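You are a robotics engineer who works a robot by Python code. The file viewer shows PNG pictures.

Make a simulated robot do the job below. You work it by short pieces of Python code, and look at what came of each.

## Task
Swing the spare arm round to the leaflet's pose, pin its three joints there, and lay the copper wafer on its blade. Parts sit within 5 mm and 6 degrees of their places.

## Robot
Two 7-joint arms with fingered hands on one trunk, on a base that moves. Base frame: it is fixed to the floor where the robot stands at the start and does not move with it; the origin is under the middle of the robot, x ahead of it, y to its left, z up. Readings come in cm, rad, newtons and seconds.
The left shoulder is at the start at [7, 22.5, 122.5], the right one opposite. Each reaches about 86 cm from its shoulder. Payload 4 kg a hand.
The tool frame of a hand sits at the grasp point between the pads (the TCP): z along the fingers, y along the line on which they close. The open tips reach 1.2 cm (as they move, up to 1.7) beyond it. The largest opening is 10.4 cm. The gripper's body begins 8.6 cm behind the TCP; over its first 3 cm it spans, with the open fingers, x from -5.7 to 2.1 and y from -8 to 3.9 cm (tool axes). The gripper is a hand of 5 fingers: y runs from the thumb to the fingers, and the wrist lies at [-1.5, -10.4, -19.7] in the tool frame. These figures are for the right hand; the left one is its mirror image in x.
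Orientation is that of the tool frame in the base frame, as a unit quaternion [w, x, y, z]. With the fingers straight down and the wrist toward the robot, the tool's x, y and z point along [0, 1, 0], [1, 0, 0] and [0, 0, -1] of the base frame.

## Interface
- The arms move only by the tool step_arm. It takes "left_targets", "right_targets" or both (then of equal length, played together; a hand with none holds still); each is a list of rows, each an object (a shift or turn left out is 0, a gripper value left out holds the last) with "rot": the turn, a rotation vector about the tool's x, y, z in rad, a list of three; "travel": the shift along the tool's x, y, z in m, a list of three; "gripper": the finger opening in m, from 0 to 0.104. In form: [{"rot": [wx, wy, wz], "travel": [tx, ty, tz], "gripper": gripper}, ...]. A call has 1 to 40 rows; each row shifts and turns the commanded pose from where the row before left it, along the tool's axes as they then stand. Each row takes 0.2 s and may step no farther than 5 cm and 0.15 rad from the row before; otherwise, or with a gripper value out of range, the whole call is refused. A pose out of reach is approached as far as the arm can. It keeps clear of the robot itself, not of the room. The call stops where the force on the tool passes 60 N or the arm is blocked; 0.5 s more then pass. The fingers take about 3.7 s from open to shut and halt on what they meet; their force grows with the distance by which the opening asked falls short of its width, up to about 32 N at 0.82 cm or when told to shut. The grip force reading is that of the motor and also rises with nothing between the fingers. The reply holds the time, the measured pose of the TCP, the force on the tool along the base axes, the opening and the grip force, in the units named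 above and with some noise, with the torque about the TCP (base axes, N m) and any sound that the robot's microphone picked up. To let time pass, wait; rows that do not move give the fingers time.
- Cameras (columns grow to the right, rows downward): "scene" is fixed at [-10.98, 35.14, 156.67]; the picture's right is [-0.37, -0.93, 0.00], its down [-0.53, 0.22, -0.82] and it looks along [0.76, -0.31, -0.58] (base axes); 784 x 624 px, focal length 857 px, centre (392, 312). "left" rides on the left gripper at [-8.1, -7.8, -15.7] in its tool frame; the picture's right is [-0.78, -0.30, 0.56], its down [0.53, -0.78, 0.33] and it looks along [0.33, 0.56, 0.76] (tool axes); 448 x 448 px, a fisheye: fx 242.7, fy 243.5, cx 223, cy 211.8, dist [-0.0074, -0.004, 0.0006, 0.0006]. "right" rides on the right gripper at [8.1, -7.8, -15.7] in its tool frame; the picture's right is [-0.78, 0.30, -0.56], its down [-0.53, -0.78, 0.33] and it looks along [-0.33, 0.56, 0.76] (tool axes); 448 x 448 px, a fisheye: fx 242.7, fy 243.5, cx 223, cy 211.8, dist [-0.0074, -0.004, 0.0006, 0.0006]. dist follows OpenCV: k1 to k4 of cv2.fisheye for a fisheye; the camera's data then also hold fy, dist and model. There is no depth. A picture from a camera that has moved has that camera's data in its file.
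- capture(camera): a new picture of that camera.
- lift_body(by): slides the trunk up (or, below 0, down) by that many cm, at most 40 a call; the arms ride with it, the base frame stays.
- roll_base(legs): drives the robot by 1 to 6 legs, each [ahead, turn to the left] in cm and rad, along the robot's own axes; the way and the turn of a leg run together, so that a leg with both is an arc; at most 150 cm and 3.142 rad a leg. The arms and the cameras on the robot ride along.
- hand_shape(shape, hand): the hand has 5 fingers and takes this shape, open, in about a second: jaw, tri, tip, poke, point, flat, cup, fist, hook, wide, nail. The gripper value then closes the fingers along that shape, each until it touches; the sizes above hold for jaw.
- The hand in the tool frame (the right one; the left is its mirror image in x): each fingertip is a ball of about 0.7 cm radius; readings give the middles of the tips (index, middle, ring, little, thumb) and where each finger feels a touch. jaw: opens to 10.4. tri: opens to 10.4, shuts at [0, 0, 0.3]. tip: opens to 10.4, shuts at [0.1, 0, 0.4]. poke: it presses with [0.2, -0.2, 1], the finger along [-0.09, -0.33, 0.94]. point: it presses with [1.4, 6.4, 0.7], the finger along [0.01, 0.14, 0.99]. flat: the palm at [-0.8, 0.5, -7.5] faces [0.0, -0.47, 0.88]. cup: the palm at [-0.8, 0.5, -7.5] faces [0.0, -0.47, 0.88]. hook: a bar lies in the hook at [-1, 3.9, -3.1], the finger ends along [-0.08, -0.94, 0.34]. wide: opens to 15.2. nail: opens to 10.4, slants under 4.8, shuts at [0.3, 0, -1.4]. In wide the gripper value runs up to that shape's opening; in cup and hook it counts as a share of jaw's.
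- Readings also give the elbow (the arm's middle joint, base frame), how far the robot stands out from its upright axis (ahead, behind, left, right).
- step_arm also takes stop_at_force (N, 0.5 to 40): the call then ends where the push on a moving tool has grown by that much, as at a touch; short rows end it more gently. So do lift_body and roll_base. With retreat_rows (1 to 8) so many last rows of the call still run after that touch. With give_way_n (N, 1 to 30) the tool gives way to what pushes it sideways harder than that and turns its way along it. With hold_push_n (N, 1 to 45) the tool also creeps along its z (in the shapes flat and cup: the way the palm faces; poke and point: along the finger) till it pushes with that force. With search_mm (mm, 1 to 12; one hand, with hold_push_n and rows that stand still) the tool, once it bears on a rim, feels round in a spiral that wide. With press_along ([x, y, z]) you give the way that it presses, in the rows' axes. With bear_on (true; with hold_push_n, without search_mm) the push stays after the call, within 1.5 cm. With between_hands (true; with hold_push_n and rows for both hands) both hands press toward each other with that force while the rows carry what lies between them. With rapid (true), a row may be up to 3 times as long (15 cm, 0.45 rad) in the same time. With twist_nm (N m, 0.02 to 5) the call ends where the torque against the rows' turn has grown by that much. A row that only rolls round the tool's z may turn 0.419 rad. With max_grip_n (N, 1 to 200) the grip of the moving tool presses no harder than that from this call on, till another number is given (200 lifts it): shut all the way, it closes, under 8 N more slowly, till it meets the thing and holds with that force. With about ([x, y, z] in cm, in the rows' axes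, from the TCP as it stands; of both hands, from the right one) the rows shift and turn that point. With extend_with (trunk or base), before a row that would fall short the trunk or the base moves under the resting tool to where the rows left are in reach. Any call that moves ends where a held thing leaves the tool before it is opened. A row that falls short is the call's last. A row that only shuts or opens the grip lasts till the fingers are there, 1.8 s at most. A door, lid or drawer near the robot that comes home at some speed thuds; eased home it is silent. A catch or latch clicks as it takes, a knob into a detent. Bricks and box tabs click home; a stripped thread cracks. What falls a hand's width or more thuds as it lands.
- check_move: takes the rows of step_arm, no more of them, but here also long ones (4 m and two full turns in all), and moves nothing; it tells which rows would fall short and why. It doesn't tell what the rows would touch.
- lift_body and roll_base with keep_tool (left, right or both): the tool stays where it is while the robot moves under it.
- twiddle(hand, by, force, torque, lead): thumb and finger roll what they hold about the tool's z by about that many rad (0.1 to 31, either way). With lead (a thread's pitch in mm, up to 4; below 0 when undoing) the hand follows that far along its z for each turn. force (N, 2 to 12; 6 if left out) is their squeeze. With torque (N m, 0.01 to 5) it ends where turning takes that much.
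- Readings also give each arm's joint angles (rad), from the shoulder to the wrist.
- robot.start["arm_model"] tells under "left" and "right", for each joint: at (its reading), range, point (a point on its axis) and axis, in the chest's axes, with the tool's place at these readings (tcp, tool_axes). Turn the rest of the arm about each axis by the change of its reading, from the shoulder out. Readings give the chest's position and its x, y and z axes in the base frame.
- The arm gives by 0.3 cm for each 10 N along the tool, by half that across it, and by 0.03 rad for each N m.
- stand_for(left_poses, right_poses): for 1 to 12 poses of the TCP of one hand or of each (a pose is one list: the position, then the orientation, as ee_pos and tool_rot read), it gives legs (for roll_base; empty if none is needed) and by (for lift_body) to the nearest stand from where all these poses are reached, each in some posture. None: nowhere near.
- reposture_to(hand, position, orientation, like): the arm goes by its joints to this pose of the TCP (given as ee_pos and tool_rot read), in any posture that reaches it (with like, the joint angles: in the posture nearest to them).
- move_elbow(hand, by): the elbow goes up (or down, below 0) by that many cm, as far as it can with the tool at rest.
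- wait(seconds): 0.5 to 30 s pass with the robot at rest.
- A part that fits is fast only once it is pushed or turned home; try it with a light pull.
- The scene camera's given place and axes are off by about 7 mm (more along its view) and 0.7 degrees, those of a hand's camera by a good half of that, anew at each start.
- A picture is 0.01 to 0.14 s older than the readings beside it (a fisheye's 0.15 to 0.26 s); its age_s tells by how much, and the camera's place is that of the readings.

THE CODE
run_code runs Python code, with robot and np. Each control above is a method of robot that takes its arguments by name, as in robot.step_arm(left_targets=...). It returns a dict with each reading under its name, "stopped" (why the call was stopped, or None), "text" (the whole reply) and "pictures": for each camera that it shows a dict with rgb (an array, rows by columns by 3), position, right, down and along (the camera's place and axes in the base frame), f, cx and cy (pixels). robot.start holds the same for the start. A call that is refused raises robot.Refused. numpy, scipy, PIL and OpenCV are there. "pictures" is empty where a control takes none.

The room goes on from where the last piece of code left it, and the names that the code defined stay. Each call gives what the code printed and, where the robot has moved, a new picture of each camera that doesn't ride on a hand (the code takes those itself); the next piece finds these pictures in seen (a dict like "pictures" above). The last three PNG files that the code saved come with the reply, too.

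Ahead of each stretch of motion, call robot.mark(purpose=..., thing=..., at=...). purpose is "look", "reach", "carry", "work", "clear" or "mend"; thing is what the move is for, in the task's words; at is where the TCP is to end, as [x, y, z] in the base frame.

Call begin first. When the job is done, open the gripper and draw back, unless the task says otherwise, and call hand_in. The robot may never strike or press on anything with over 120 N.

Request:
begin()

```text
The code runs in /workdir/runs/start0.
time: 0.0
left_ee_pos: [46.73, 39.46, 113.58]
left_tool_rot: [0.0, 0.707, 0.708, 0.0]
left_wrist_force: [-0.2, 0.1, -0.7]
left_torque: [0.0, -0.03, 0.01]
left_width: 10.37
left_grip_force: 0.0
left_shape: jaw
left_fingertips: [[-0.52, 5.81, 0.35], [1.09, 5.91, 0.34], [2.8, 6.03, -0.04], [4.32, 5.69, -1.89], [0.09, -5.91, 0.17]]
left_joint angles: [0.618, 1.26, -0.066, 2.068, 1.253, -1.637, 0.494]
left_elbow: [14.48, 54.01, 115.13]
right_ee_pos: [50.75, -14.54, 123.06]
right_tool_rot: [0.001, 0.707, 0.707, 0.0]
right_wrist_force: [0.7, 0.5, -0.3]
right_torque: [-0.01, 0.03, 0.0]
right_width: 10.37
right_grip_force: 0.0
right_shape: jaw
right_fingertips: [[0.63, 5.81, 0.3], [-1.1, 5.89, 0.43], [-2.81, 5.91, 0.02], [-4.26, 5.68, -1.93], [-0.08, -6.01, 0.25]]
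right_joint angles: [1.613, 0.637, -0.93, 1.943, -1.953, 1.951, -2.066]
right_elbow: [34.53, -40.48, 124.55]
trunk travel left (down, up): [-72.0, 22.0]
robot x, y, heading: [0.04, 0.54, 0.003]
stands out: [58.3, 27.0, 61.5, 48.5]
chest position: [0.07, 0.05, 122.45]
chest axes: [[1.0, 0.0, -0.0002], [0.0, 1.0, -0.0001], [0.0002, 0.0001, 1.0]]
at 0 s; pictures: scene
```

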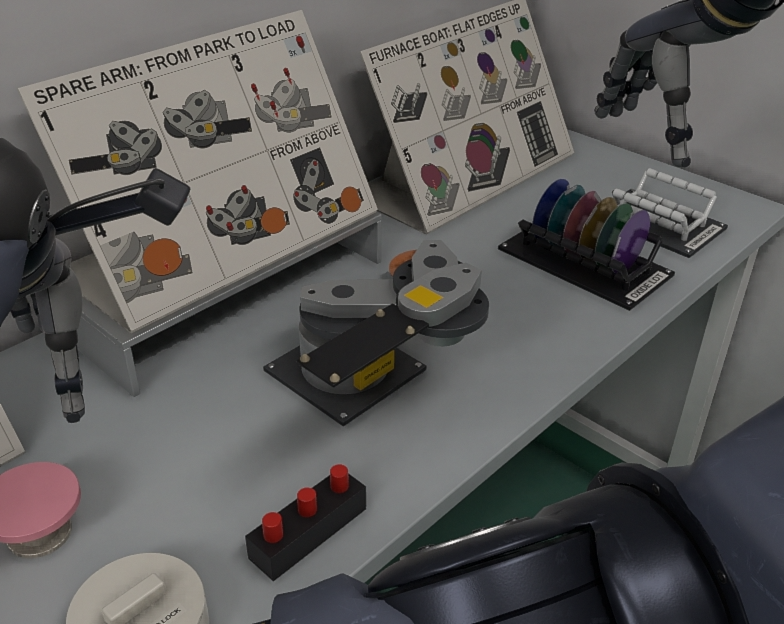

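```python
from PIL import Image
import cv2, json
print(robot.start.keys())
print(robot.start['arm_model'])
P={}
for c in ['scene','left','right']:
    r=robot.capture(camera=c)
    p=r['pictures'][c]; P[c]=p
    print(c,{k:v for k,v in p.items() if k!='rgb'})
    Image.fromarray(p['rgb']).save(f'{c}0.png')
im=Image.fromarray(P['scene']['rgb'])
im.crop((10,0,400,340)).resize((1560,1360),Image.LANCZOS).save('leaf.png')
```

```text
dict_keys(['stopped', 'text', 'time', 'left_ee_pos', 'left_tool_rot', 'left_wrist_force', 'left_torque', 'left_width', 'left_grip_force', 'left_shape', 'left_fingertips', 'left_joint angles', 'left_elbow', 'right_ee_pos', 'right_tool_rot', 'right_wrist_force', 'right_torque', 'right_width', 'right_grip_force', 'right_shape', 'right_fingertips', 'right_joint angles', 'right_elbow', 'trunk travel left (down, up)', 'robot x, y, heading', 'stands out', 'chest position', 'chest axes', 'pictures', 'arm_model'])
{'left': {'at': [0.61767, 1.26013, -0.06667, 2.06839, 1.2528, -1.63642, 0.49323], 'range': [[-1.15192, 2.96706], [-0.40143, 2.56563], [-2.56563, 2.56563], [0.03491, 2.51327], [-2.86234, 2.86234], [-2.00713, 2.00713], [-3.00197, 3.00197]], 'point': [[6.98, 15.49, 0.01], [6.98, 22.49, 0.01], [8.73, 31.91, -2.46], [14.52, 53.87, -7.16], [22.22, 50.84, -1.32], [36.18, 40.88, 10.93], [39.49, 40.88, 6.54]], 'axis': [[0.0, -1.0, -0.0001], [0.8152, -0.0001, 0.5792], [-0.177, -0.9522, 0.2491], [0.496, -0.3049, -0.813], [-0.6625, 0.4724, -0.5813], [-0.3781, -0.8808, -0.2849], [-0.6017, -0.0001, 0.7987]], 'slides': [False, False, False, False, False, False, False], 'tcp': [46.62, 39.38, -8.8], 'tool_axes': [[-0.0002, 1.0, 0.0], [1.0, 0.0002, -0.0001], [-0.0001, 0.0, -1.0]]}, 'right': {'at': [1.61199, 0.63652, -0.93026, 1.94203, -1.95215, 1.95163, -2.06682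], 'range': [[-1.15192, 2.96706], [-0.40143, 2.56563], [-2.56563, 2.56563], [0.03491, 2.51327], [-2.86234, 2.86234], [-2.00713, 2.00713], [-3.00197, 3.00197]], 'point': [[6.98, -15.51, 0.01], [6.98, -22.51, 0.01], [14.93, -28.4, 0.33], [34.4, -40.84, 2.34], [37.5, -33.38, 8.43], [40.22, -16.17, 20.3], [43.53, -16.17, 15.9]], 'axis': [[0.0, -1.0, -0.0001], [0.0414, 0.0001, -0.9991], [0.8035, -0.5944, 0.0333], [-0.3882, -0.4807, 0.7863], [0.1291, 0.8164, 0.5629], [-0.7024, 0.4759, -0.5292], [0.6018, 0.0002, -0.7986]], 'slides': [False, False, False, False, False, False, False], 'tcp': [50.67, -14.66, 0.57], 'tool_axes': [[-0.0001, 1.0, 0.0002], [1.0, 0.0001, 0.0], [0.0, 0.0002, -1.0]]}}
scene {'position': array([-10.98,  35.14, 156.67]), 'right': array([-0.3744, -0.9273,  0.    ]), 'down': array([-0.5334,  0.2154, -0.818 ]), 'along': array([ 0.7585, -0.3062, -0.5753]), 'f': 857.2, 'cx': 392.0, 'cy': 312.0, 'age_s': 0.051}
left {'position': array([ 38.84,  31.24, 129.55]), 'right': array([-0.2958, -0.7765, -0.5564]), 'down': array([-0.7774,  0.5342, -0.3322]), 'along': array([ 0.5552,  0.3342, -0.7617]), 'f': 242.7, 'cx': 223.0, 'cy': 211.8, 'fy': 243.5, 'dist': array([-0.0074, -0.004 ,  0.0006,  0.0006]), 'model': 'fisheye', 'age_s': 0.189}
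right {'position': array([ 42.87,  -6.51, 138.66]), 'right': array([ 0.2964, -0.7769,  0.5554]), 'down': array([-0.7763, -0.5348, -0.3337]), 'along': array([ 0.5563, -0.3323, -0.7617]), 'f': 242.7, 'cx': 223.0, 'cy': 211.8, 'fy': 243.5, 'dist': array([-0.0074, -0.004 ,  0.0006,  0.0006]), 'model': 'fisheye', 'age_s': 0.194}
at 0 s; pictures: left0.png, right0.png, leaf.png
```

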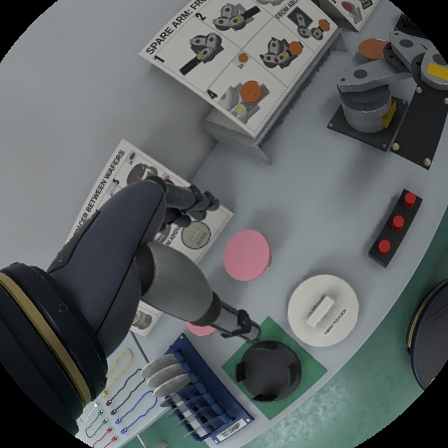

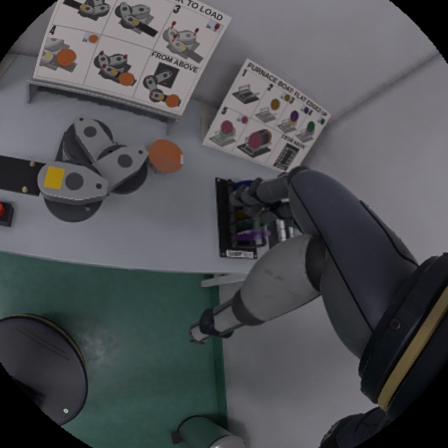

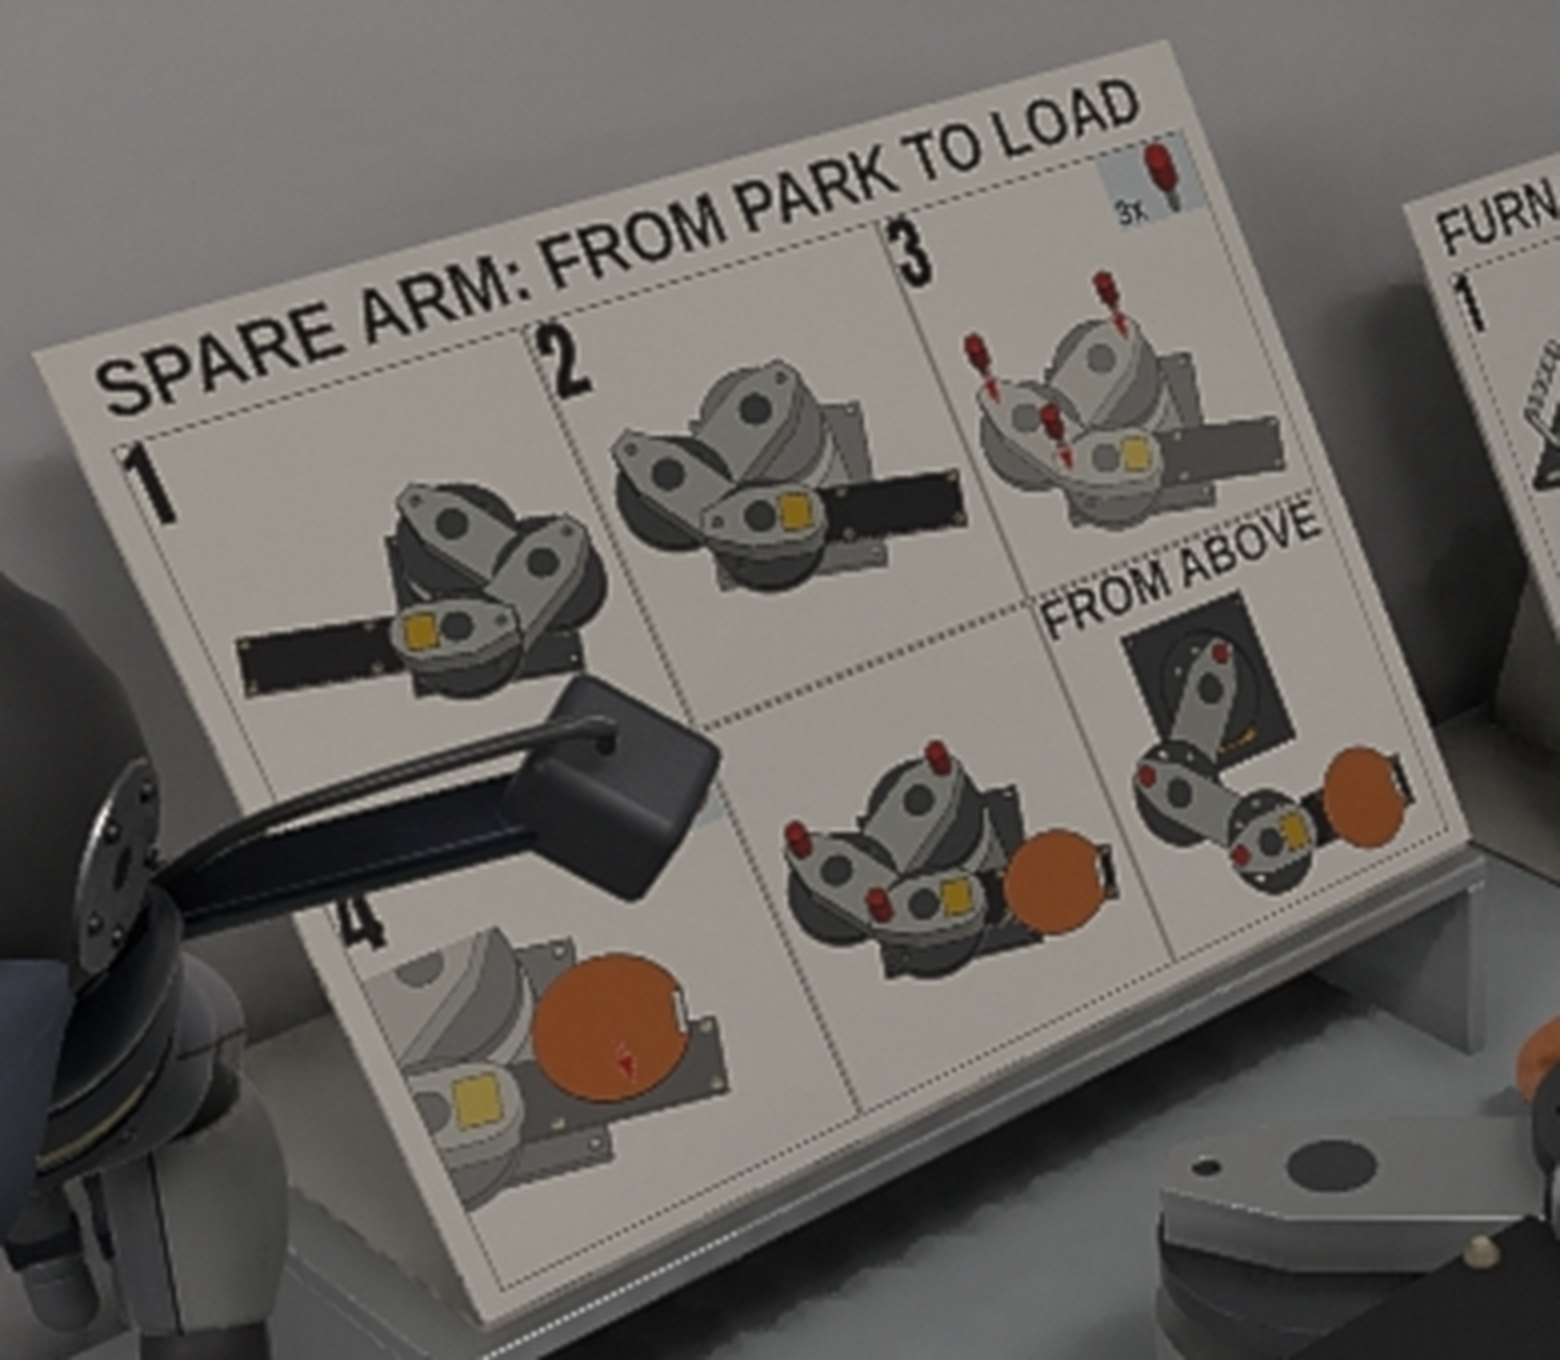

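```python
def cap(c,n=6):
    acc=None
    for i in range(n):
        p=robot.capture(camera=c)['pictures'][c]
        acc=p['rgb'].astype(float) if acc is None else acc+p['rgb']
    p=dict(p); p['rgb']=acc/n
    return p
def crop(p,box,s,name,gain=1.0,gamma=1.0):
    a=np.clip(255*(np.clip(p['rgb']*gain,0,255)/255.)**gamma,0,255).astype(np.uint8)
    im=Image.fromarray(a).crop(box)
    im=im.resize((int(im.width*s),int(im.height*s)),Image.BICUBIC); im.save(name); return im
S0=cap('scene',10); L0=cap('left',10); R0=cap('right',10)
crop(S0,(250,220,510,440),6,'a.png',1.4,0.8)
crop(R0,(0,90,200,250),7,'b.png',1.3,0.8)
crop(L0,(300,0,448,280),5,'c.png',1.3,0.8)
```

```text
at 0 s; pictures: a.png, b.png, c.png
```

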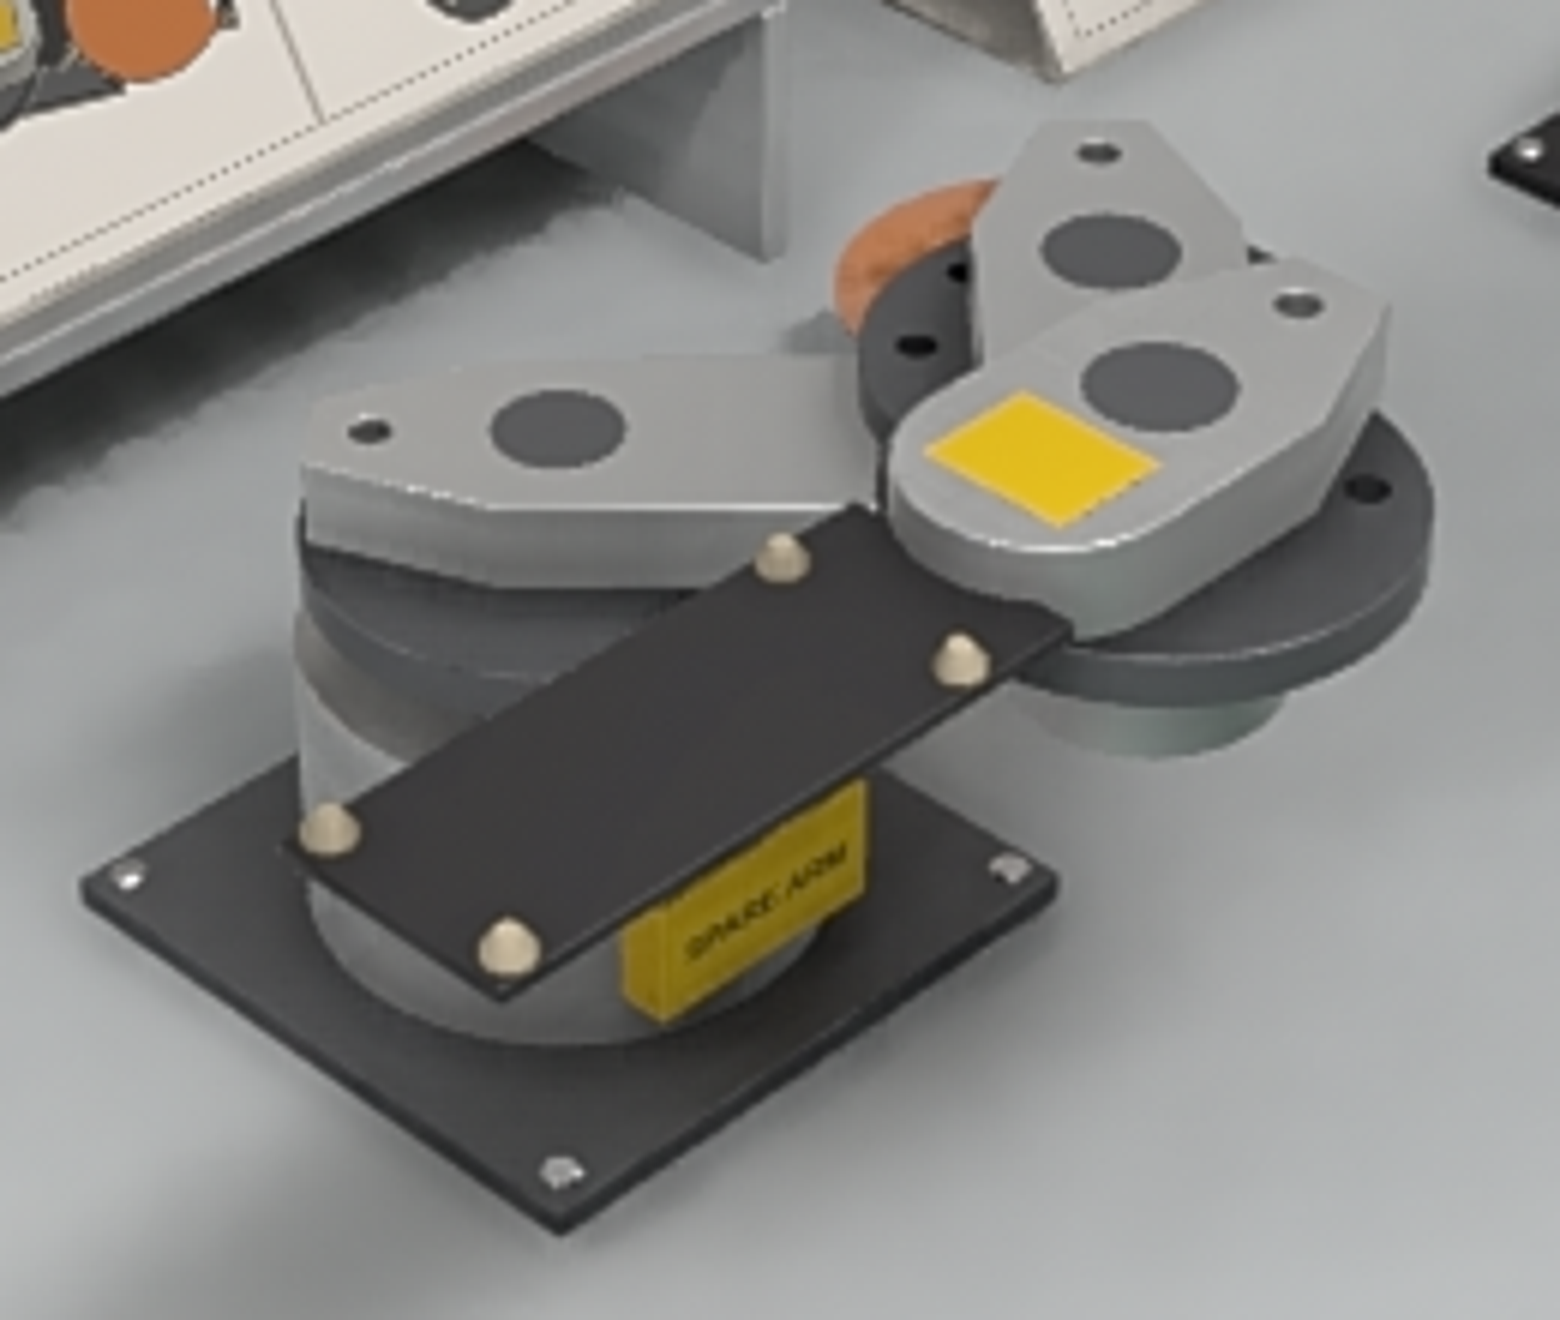

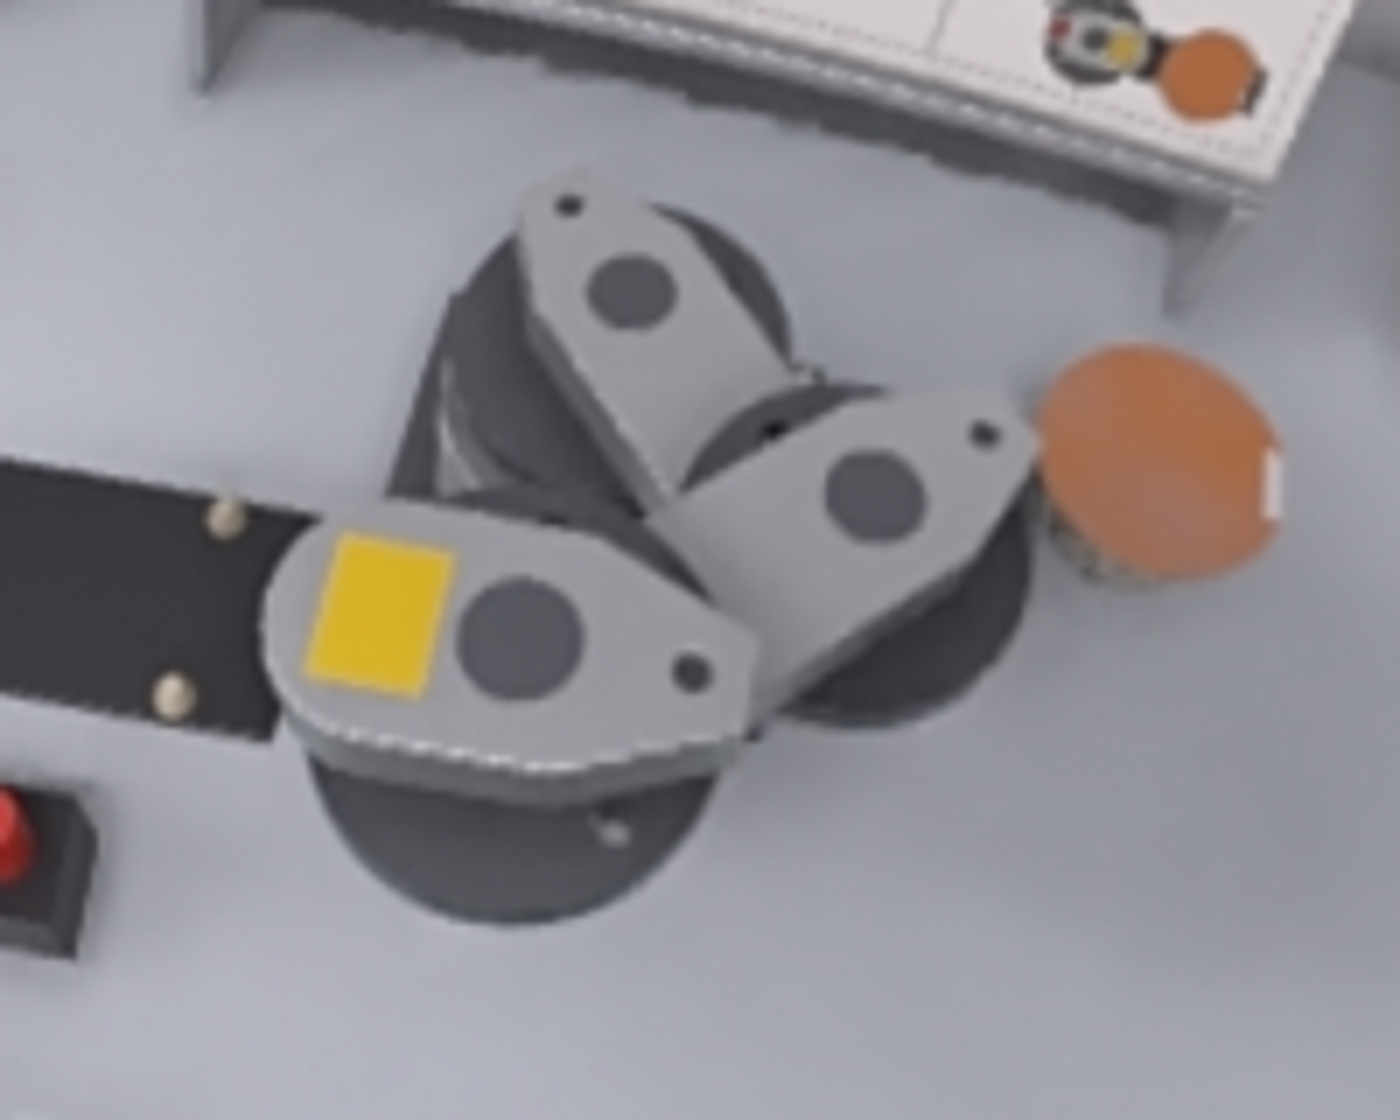

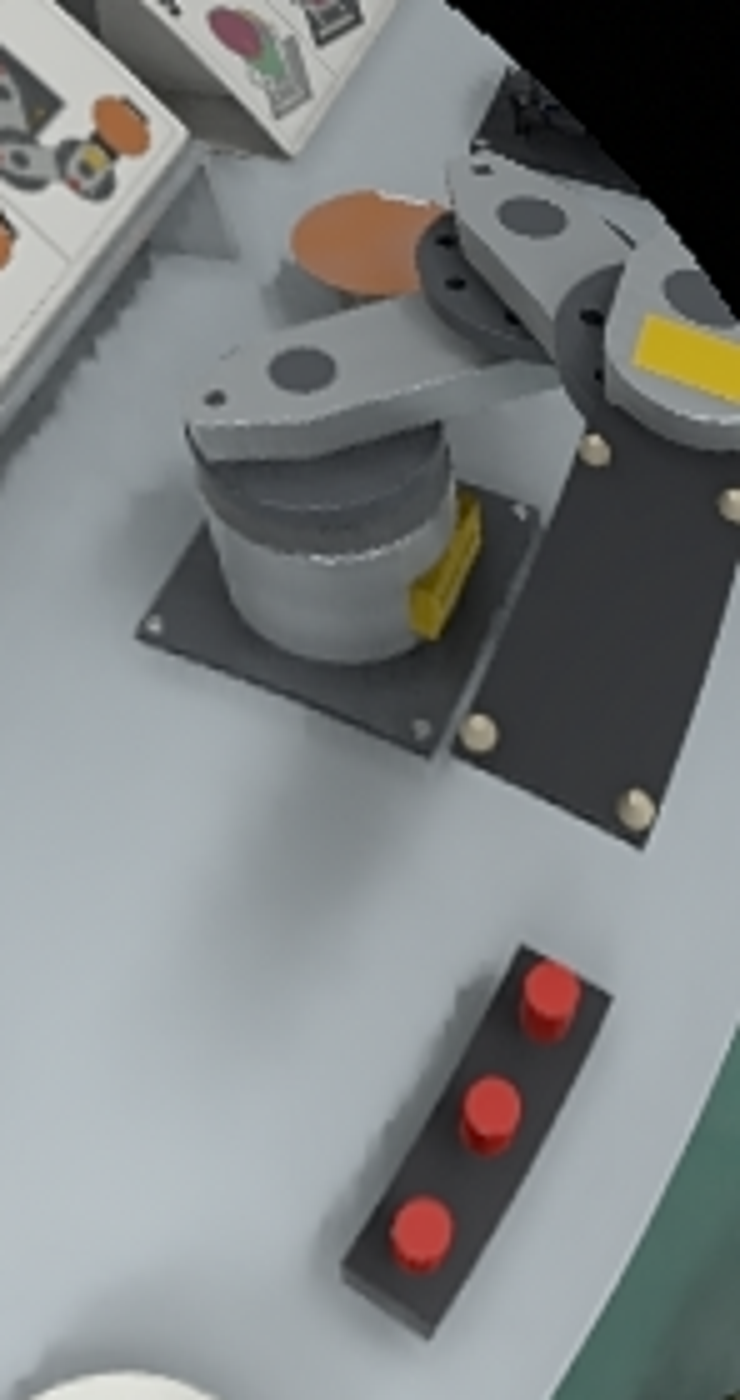

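```python
from scipy.spatial.transform import Rotation as Rot
from scipy.optimize import least_squares
def camR(p):
    M=np.array([p['right'],p['down'],p['along']],float).T
    u,s,vt=np.linalg.svd(M); return u@vt
CORR={'scene':np.zeros(6),'left':np.zeros(6),'right':np.zeros(6)}
def campose(p,corr=None):
    c=CORR[p['name']] if corr is None else corr
    R=camR(p); return np.array(p['position'],float)+R@c[:3], R@Rot.from_rotvec(c[3:]).as_matrix()
def proj(p,X,corr=None):
    o,R=campose(p,corr); X=np.atleast_2d(np.array(X,float)); q=(X-o)@R
    if p.get('model')=='fisheye':
        r=np.hypot(q[:,0],q[:,1]); th=np.arctan2(r,q[:,2]); k=p['dist']
        td=th*(1+k[0]*th**2+k[1]*th**4+k[2]*th**6+k[3]*th**8)
        s=td/np.maximum(r,1e-9)
        return np.c_[p['f']*q[:,0]*s+p['cx'],p['fy']*q[:,1]*s+p['cy']]
    return np.c_[p['f']*q[:,0]/q[:,2]+p['cx'],p['f']*q[:,1]/q[:,2]+p['cy']]
def ray(p,uv,corr=None):
    o,R=campose(p,corr)
    if p.get('model')=='fisheye':
        x=(uv[0]-p['cx'])/p['f']; y=(uv[1]-p['cy'])/p['fy']; td=np.hypot(x,y); th=td; k=p['dist']
        for i in range(20): th=td/(1+k[0]*th**2+k[1]*th**4+k[2]*th**6+k[3]*th**8)
        d=np.array([x/td*np.sin(th),y/td*np.sin(th),np.cos(th)])
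    else:
        d=np.array([(uv[0]-p['cx'])/p['f'],(uv[1]-p['cy'])/p['f'],1]); d/=np.linalg.norm(d)
    return o,R@d
def onz(p,uv,z):
    o,d=ray(p,uv); return o+d*(z-o[2])/d[2]
def tri(obs):
    A=np.zeros((3,3));b=np.zeros(3)
    for p,uv in obs:
        o,d=ray(p,uv); M=np.eye(3)-np.outer(d,d); A+=M; b+=M@o
    X=np.linalg.solve(A,b)
    return X,[np.round(proj(p,X)[0]-uv,1) for p,uv in obs]
S0['name']='scene';L0['name']='left';R0['name']='right'
def cap(c,n=6):
    acc=None
    for i in range(n):
        p=robot.capture(camera=c)['pictures'][c]
        acc=p['rgb'].astype(float) if acc is None else acc+p['rgb']
    p=dict(p); p['rgb']=acc/n; p['name']=c
    return p
def U(box,s): return lambda x,y: np.array([box[0]+x/s-0.5,box[1]+y/s-0.5])
a=U((250,220),6); b=U((0,90),7); c=U((300,0),5)
F={
'J1':[(S0,a(558,429)),(R0,b(631,292)),(L0,c(302,370))],
'H1':[(S0,a(369,431)),(R0,b(569,205)),(L0,c(215,398))],
'J2':[(S0,a(1111,251)),(R0,b(876,496)),(L0,c(531,216))],
'H2':[(S0,a(1099,153)),(R0,b(985,434)),(L0,c(482,169))],
'J3':[(S0,a(1160,386)),(R0,b(520,638))],
'H3':[(S0,a(1298,304)),(R0,b(691,672))],
'p1':[(S0,a(782,556)),(R0,b(226,517)),(L0,c(594,450))],
'p2':[(S0,a(961,658)),(R0,b(174,695)),(L0,c(735,504))],
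'p3':[(S0,a(330,827)),(L0,c(478,732))],
'p4':[(S0,a(509,947)),(L0,c(636,808))],
's1':[(S0,a(127,876)),(L0,c(153,625))],
's2':[(S0,a(561,1170)),(L0,c(421,728))],
's3':[(S0,a(1009,866)),(L0,c(521,512))],
'y1':[(S0,a(922,452)),(R0,b(343,531)),(L0,c(632,364))],
'y2':[(S0,a(1024,391)),(R0,b(456,551)),(L0,c(648,314))],
'y3':[(S0,a(1163,463)),(R0,b(421,699))],
'y4':[(S0,a(1060,528)),(R0,b(303,676))],
}
for k,v in F.items(): X,e=tri(v); print(k,X.round(2),e)
crop(S0,(230,450,390,590),8,'a.png',1.4,0.8)
crop(S0,(250,110,400,250),10,'b.png',1.4,0.8)
crop(R0,(20,0,240,140),7,'c.png',1.2,0.9)
```

```text
J1 [70.37  8.98 98.48] [array([-2. ,  9.1]), array([ 0.3, -2.1]), array([ 1. , -4.6])]
H1 [71.58 12.53 98.53] [array([-1.7,  9.4]), array([ 0.2, -2.2]), array([ 0.9, -4.7])]
J2 [ 66.85  -1.41 102.41] [array([-2.5,  8.3]), array([ 0.9, -1.8]), array([ 1. , -3.9])]
H2 [ 70.37  -2.7  102.4 ] [array([-2.6,  8.4]), array([ 1. , -1.6]), array([ 0.8, -3.8])]
J3 [ 55.96   2.15 107.7 ] [array([2.4, 1.6]), array([-0.2, -2.2])]
H3 [ 57.37  -1.16 107.8 ] [array([2.1, 1.3]), array([-0.2, -1.9])]
p1 [ 55.19   9.93 105.68] [array([-1.6,  9.5]), array([ 0.2, -2.9]), array([ 1.7, -5.5])]
p2 [ 51.46   8.17 105.69] [array([-1.2,  8.9]), array([ 0. , -2.8]), array([ 1.6, -5.4])]
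p3 [ 50.02  19.84 107.12] [array([-5.8,  5.3]), array([ 3.3, -5.7])]
p4 [ 46.71  18.01 106.71] [array([-5.3,  5.3]), array([ 3.1, -5.5])]
s1 [69.37 19.19 91.68] [array([-5.6,  3.5]), array([ 2.4, -3. ])]
s2 [60.13 13.16 89.39] [array([-4.8,  4.2]), array([ 2. , -3.1])]
s3 [66.51  0.87 88.14] [array([-3.8,  6. ]), array([ 1. , -3.8])]
y1 [ 56.09   7.03 106.59] [array([-1.9,  8.8]), array([ 0.4, -2.2]), array([ 1.2, -5.2])]
y2 [ 57.19   4.68 106.59] [array([-2.1,  8.7]), array([ 0.5, -1.9]), array([ 1. , -5.1])]
y3 [ 53.79   3.06 107.67] [array([2.8, 1.8]), array([-0.3, -2.5])]
y4 [ 52.8    5.39 107.56] [array([2.9, 1.9]), array([-0.3, -2.6])]
at 0 s; pictures: a.png, b.png, c.png
```

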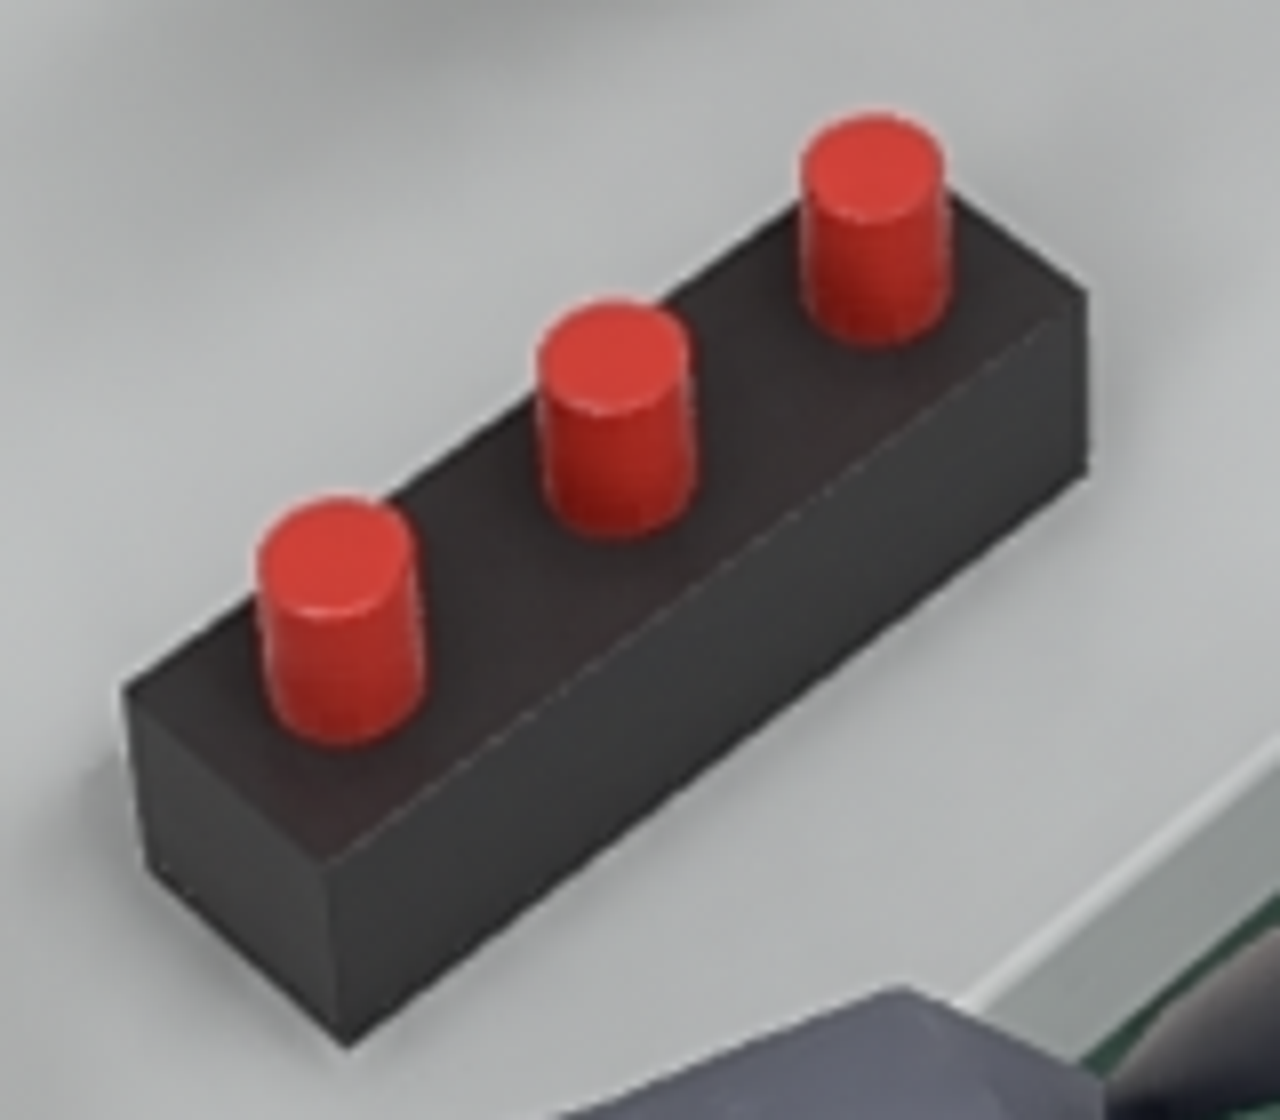

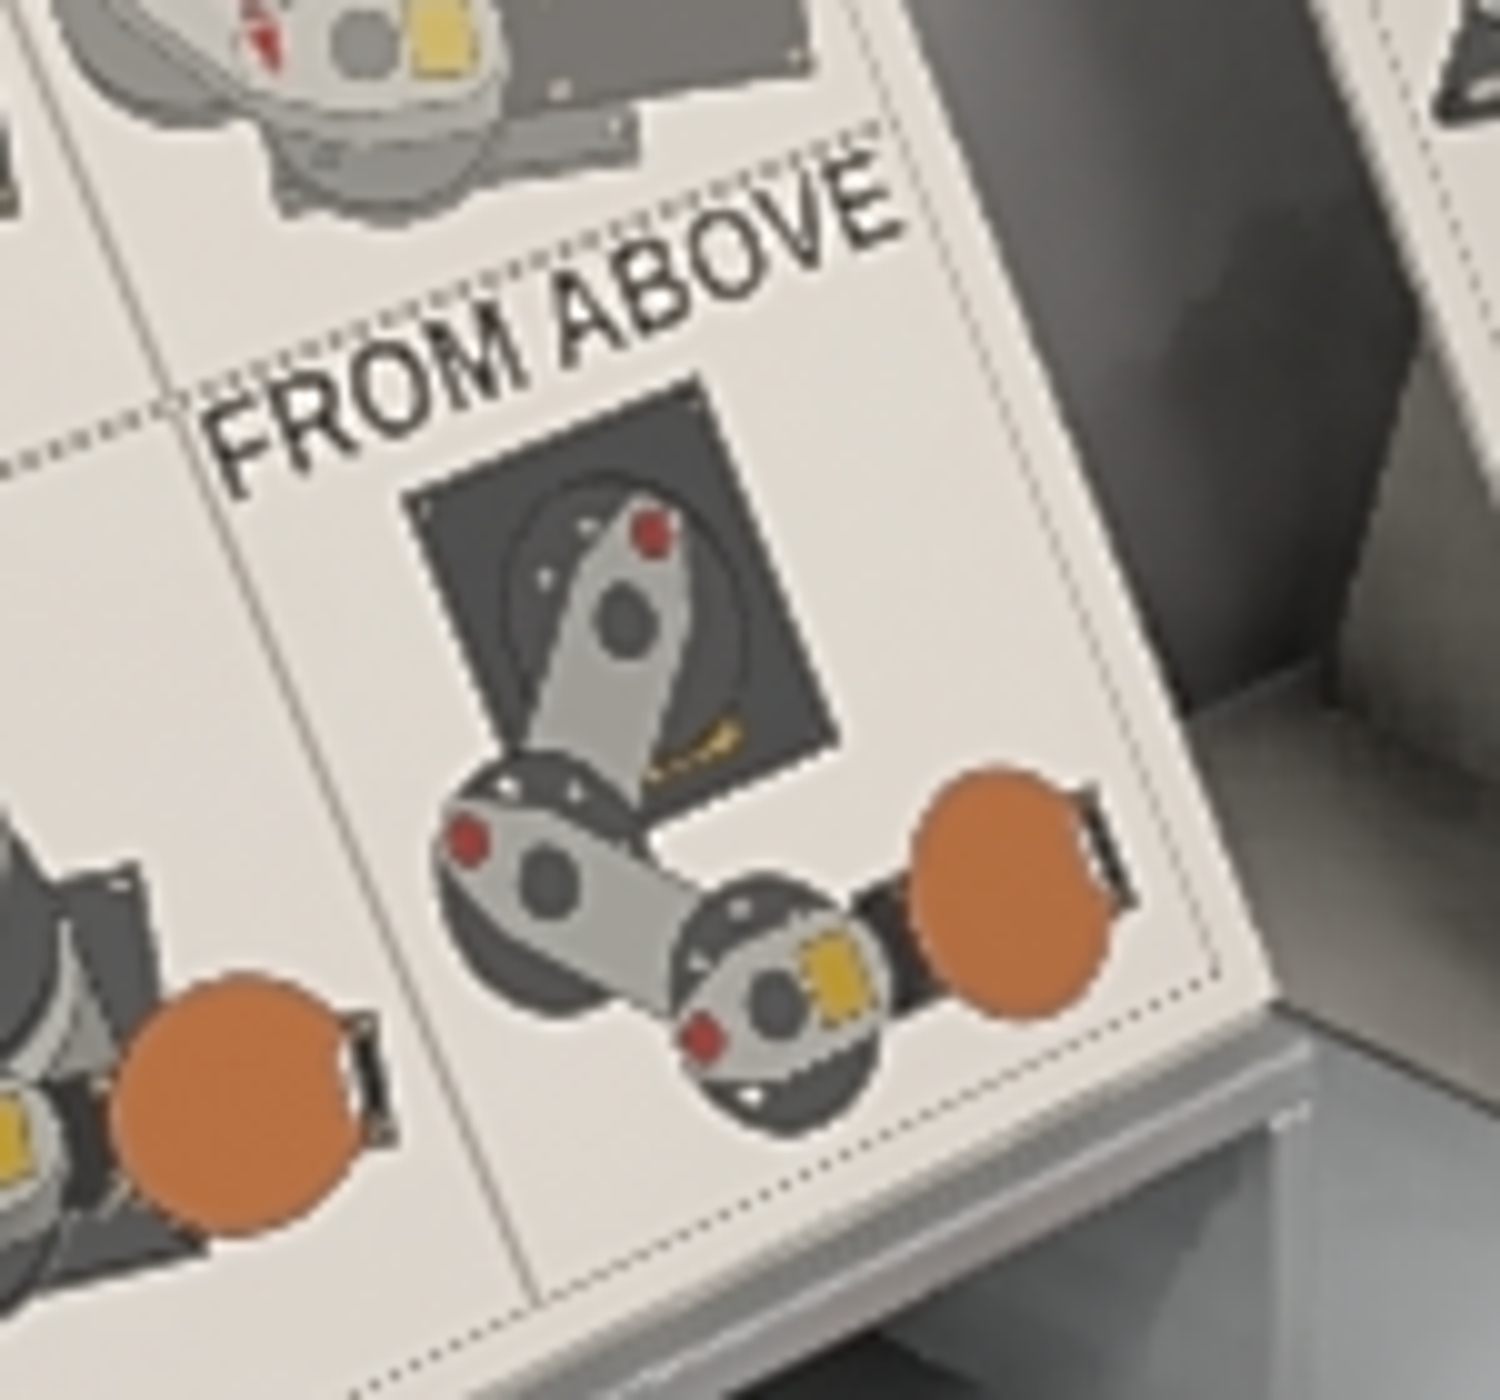

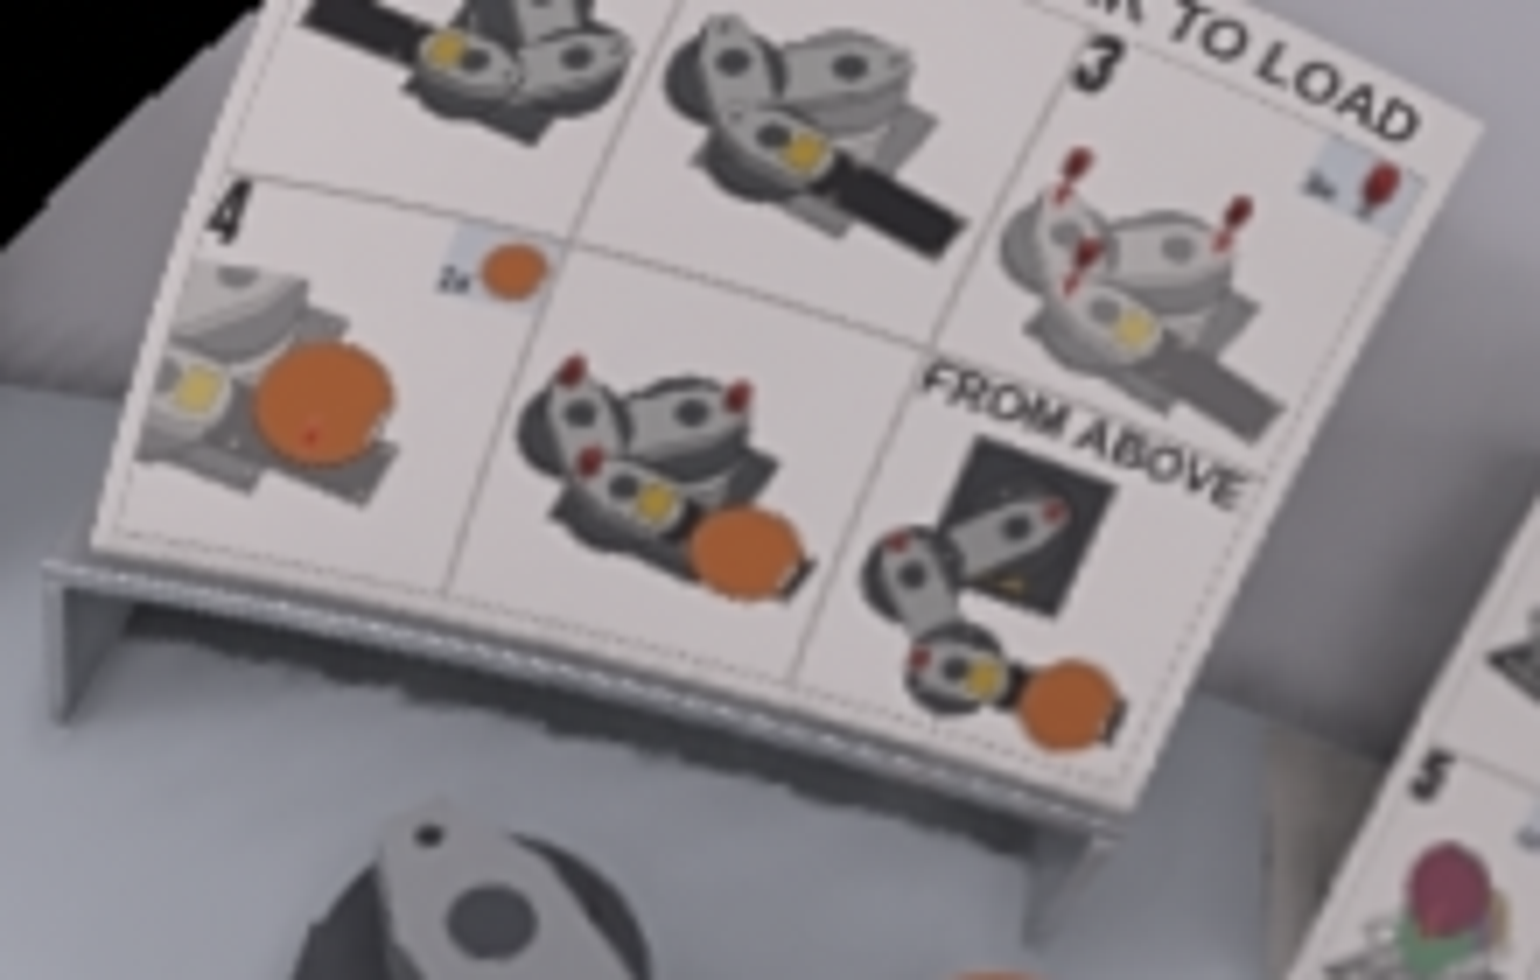

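```python
crop(L0,(130,0,370,200),6,'a.png',1.2,0.85)
crop(L0,(130,160,400,400),6,'b.png',1.3,0.7)
crop(R0,(170,40,350,360),5,'c.png',1.3,0.7)
```

```text
at 0 s; pictures: a.png, b.png, c.png
```

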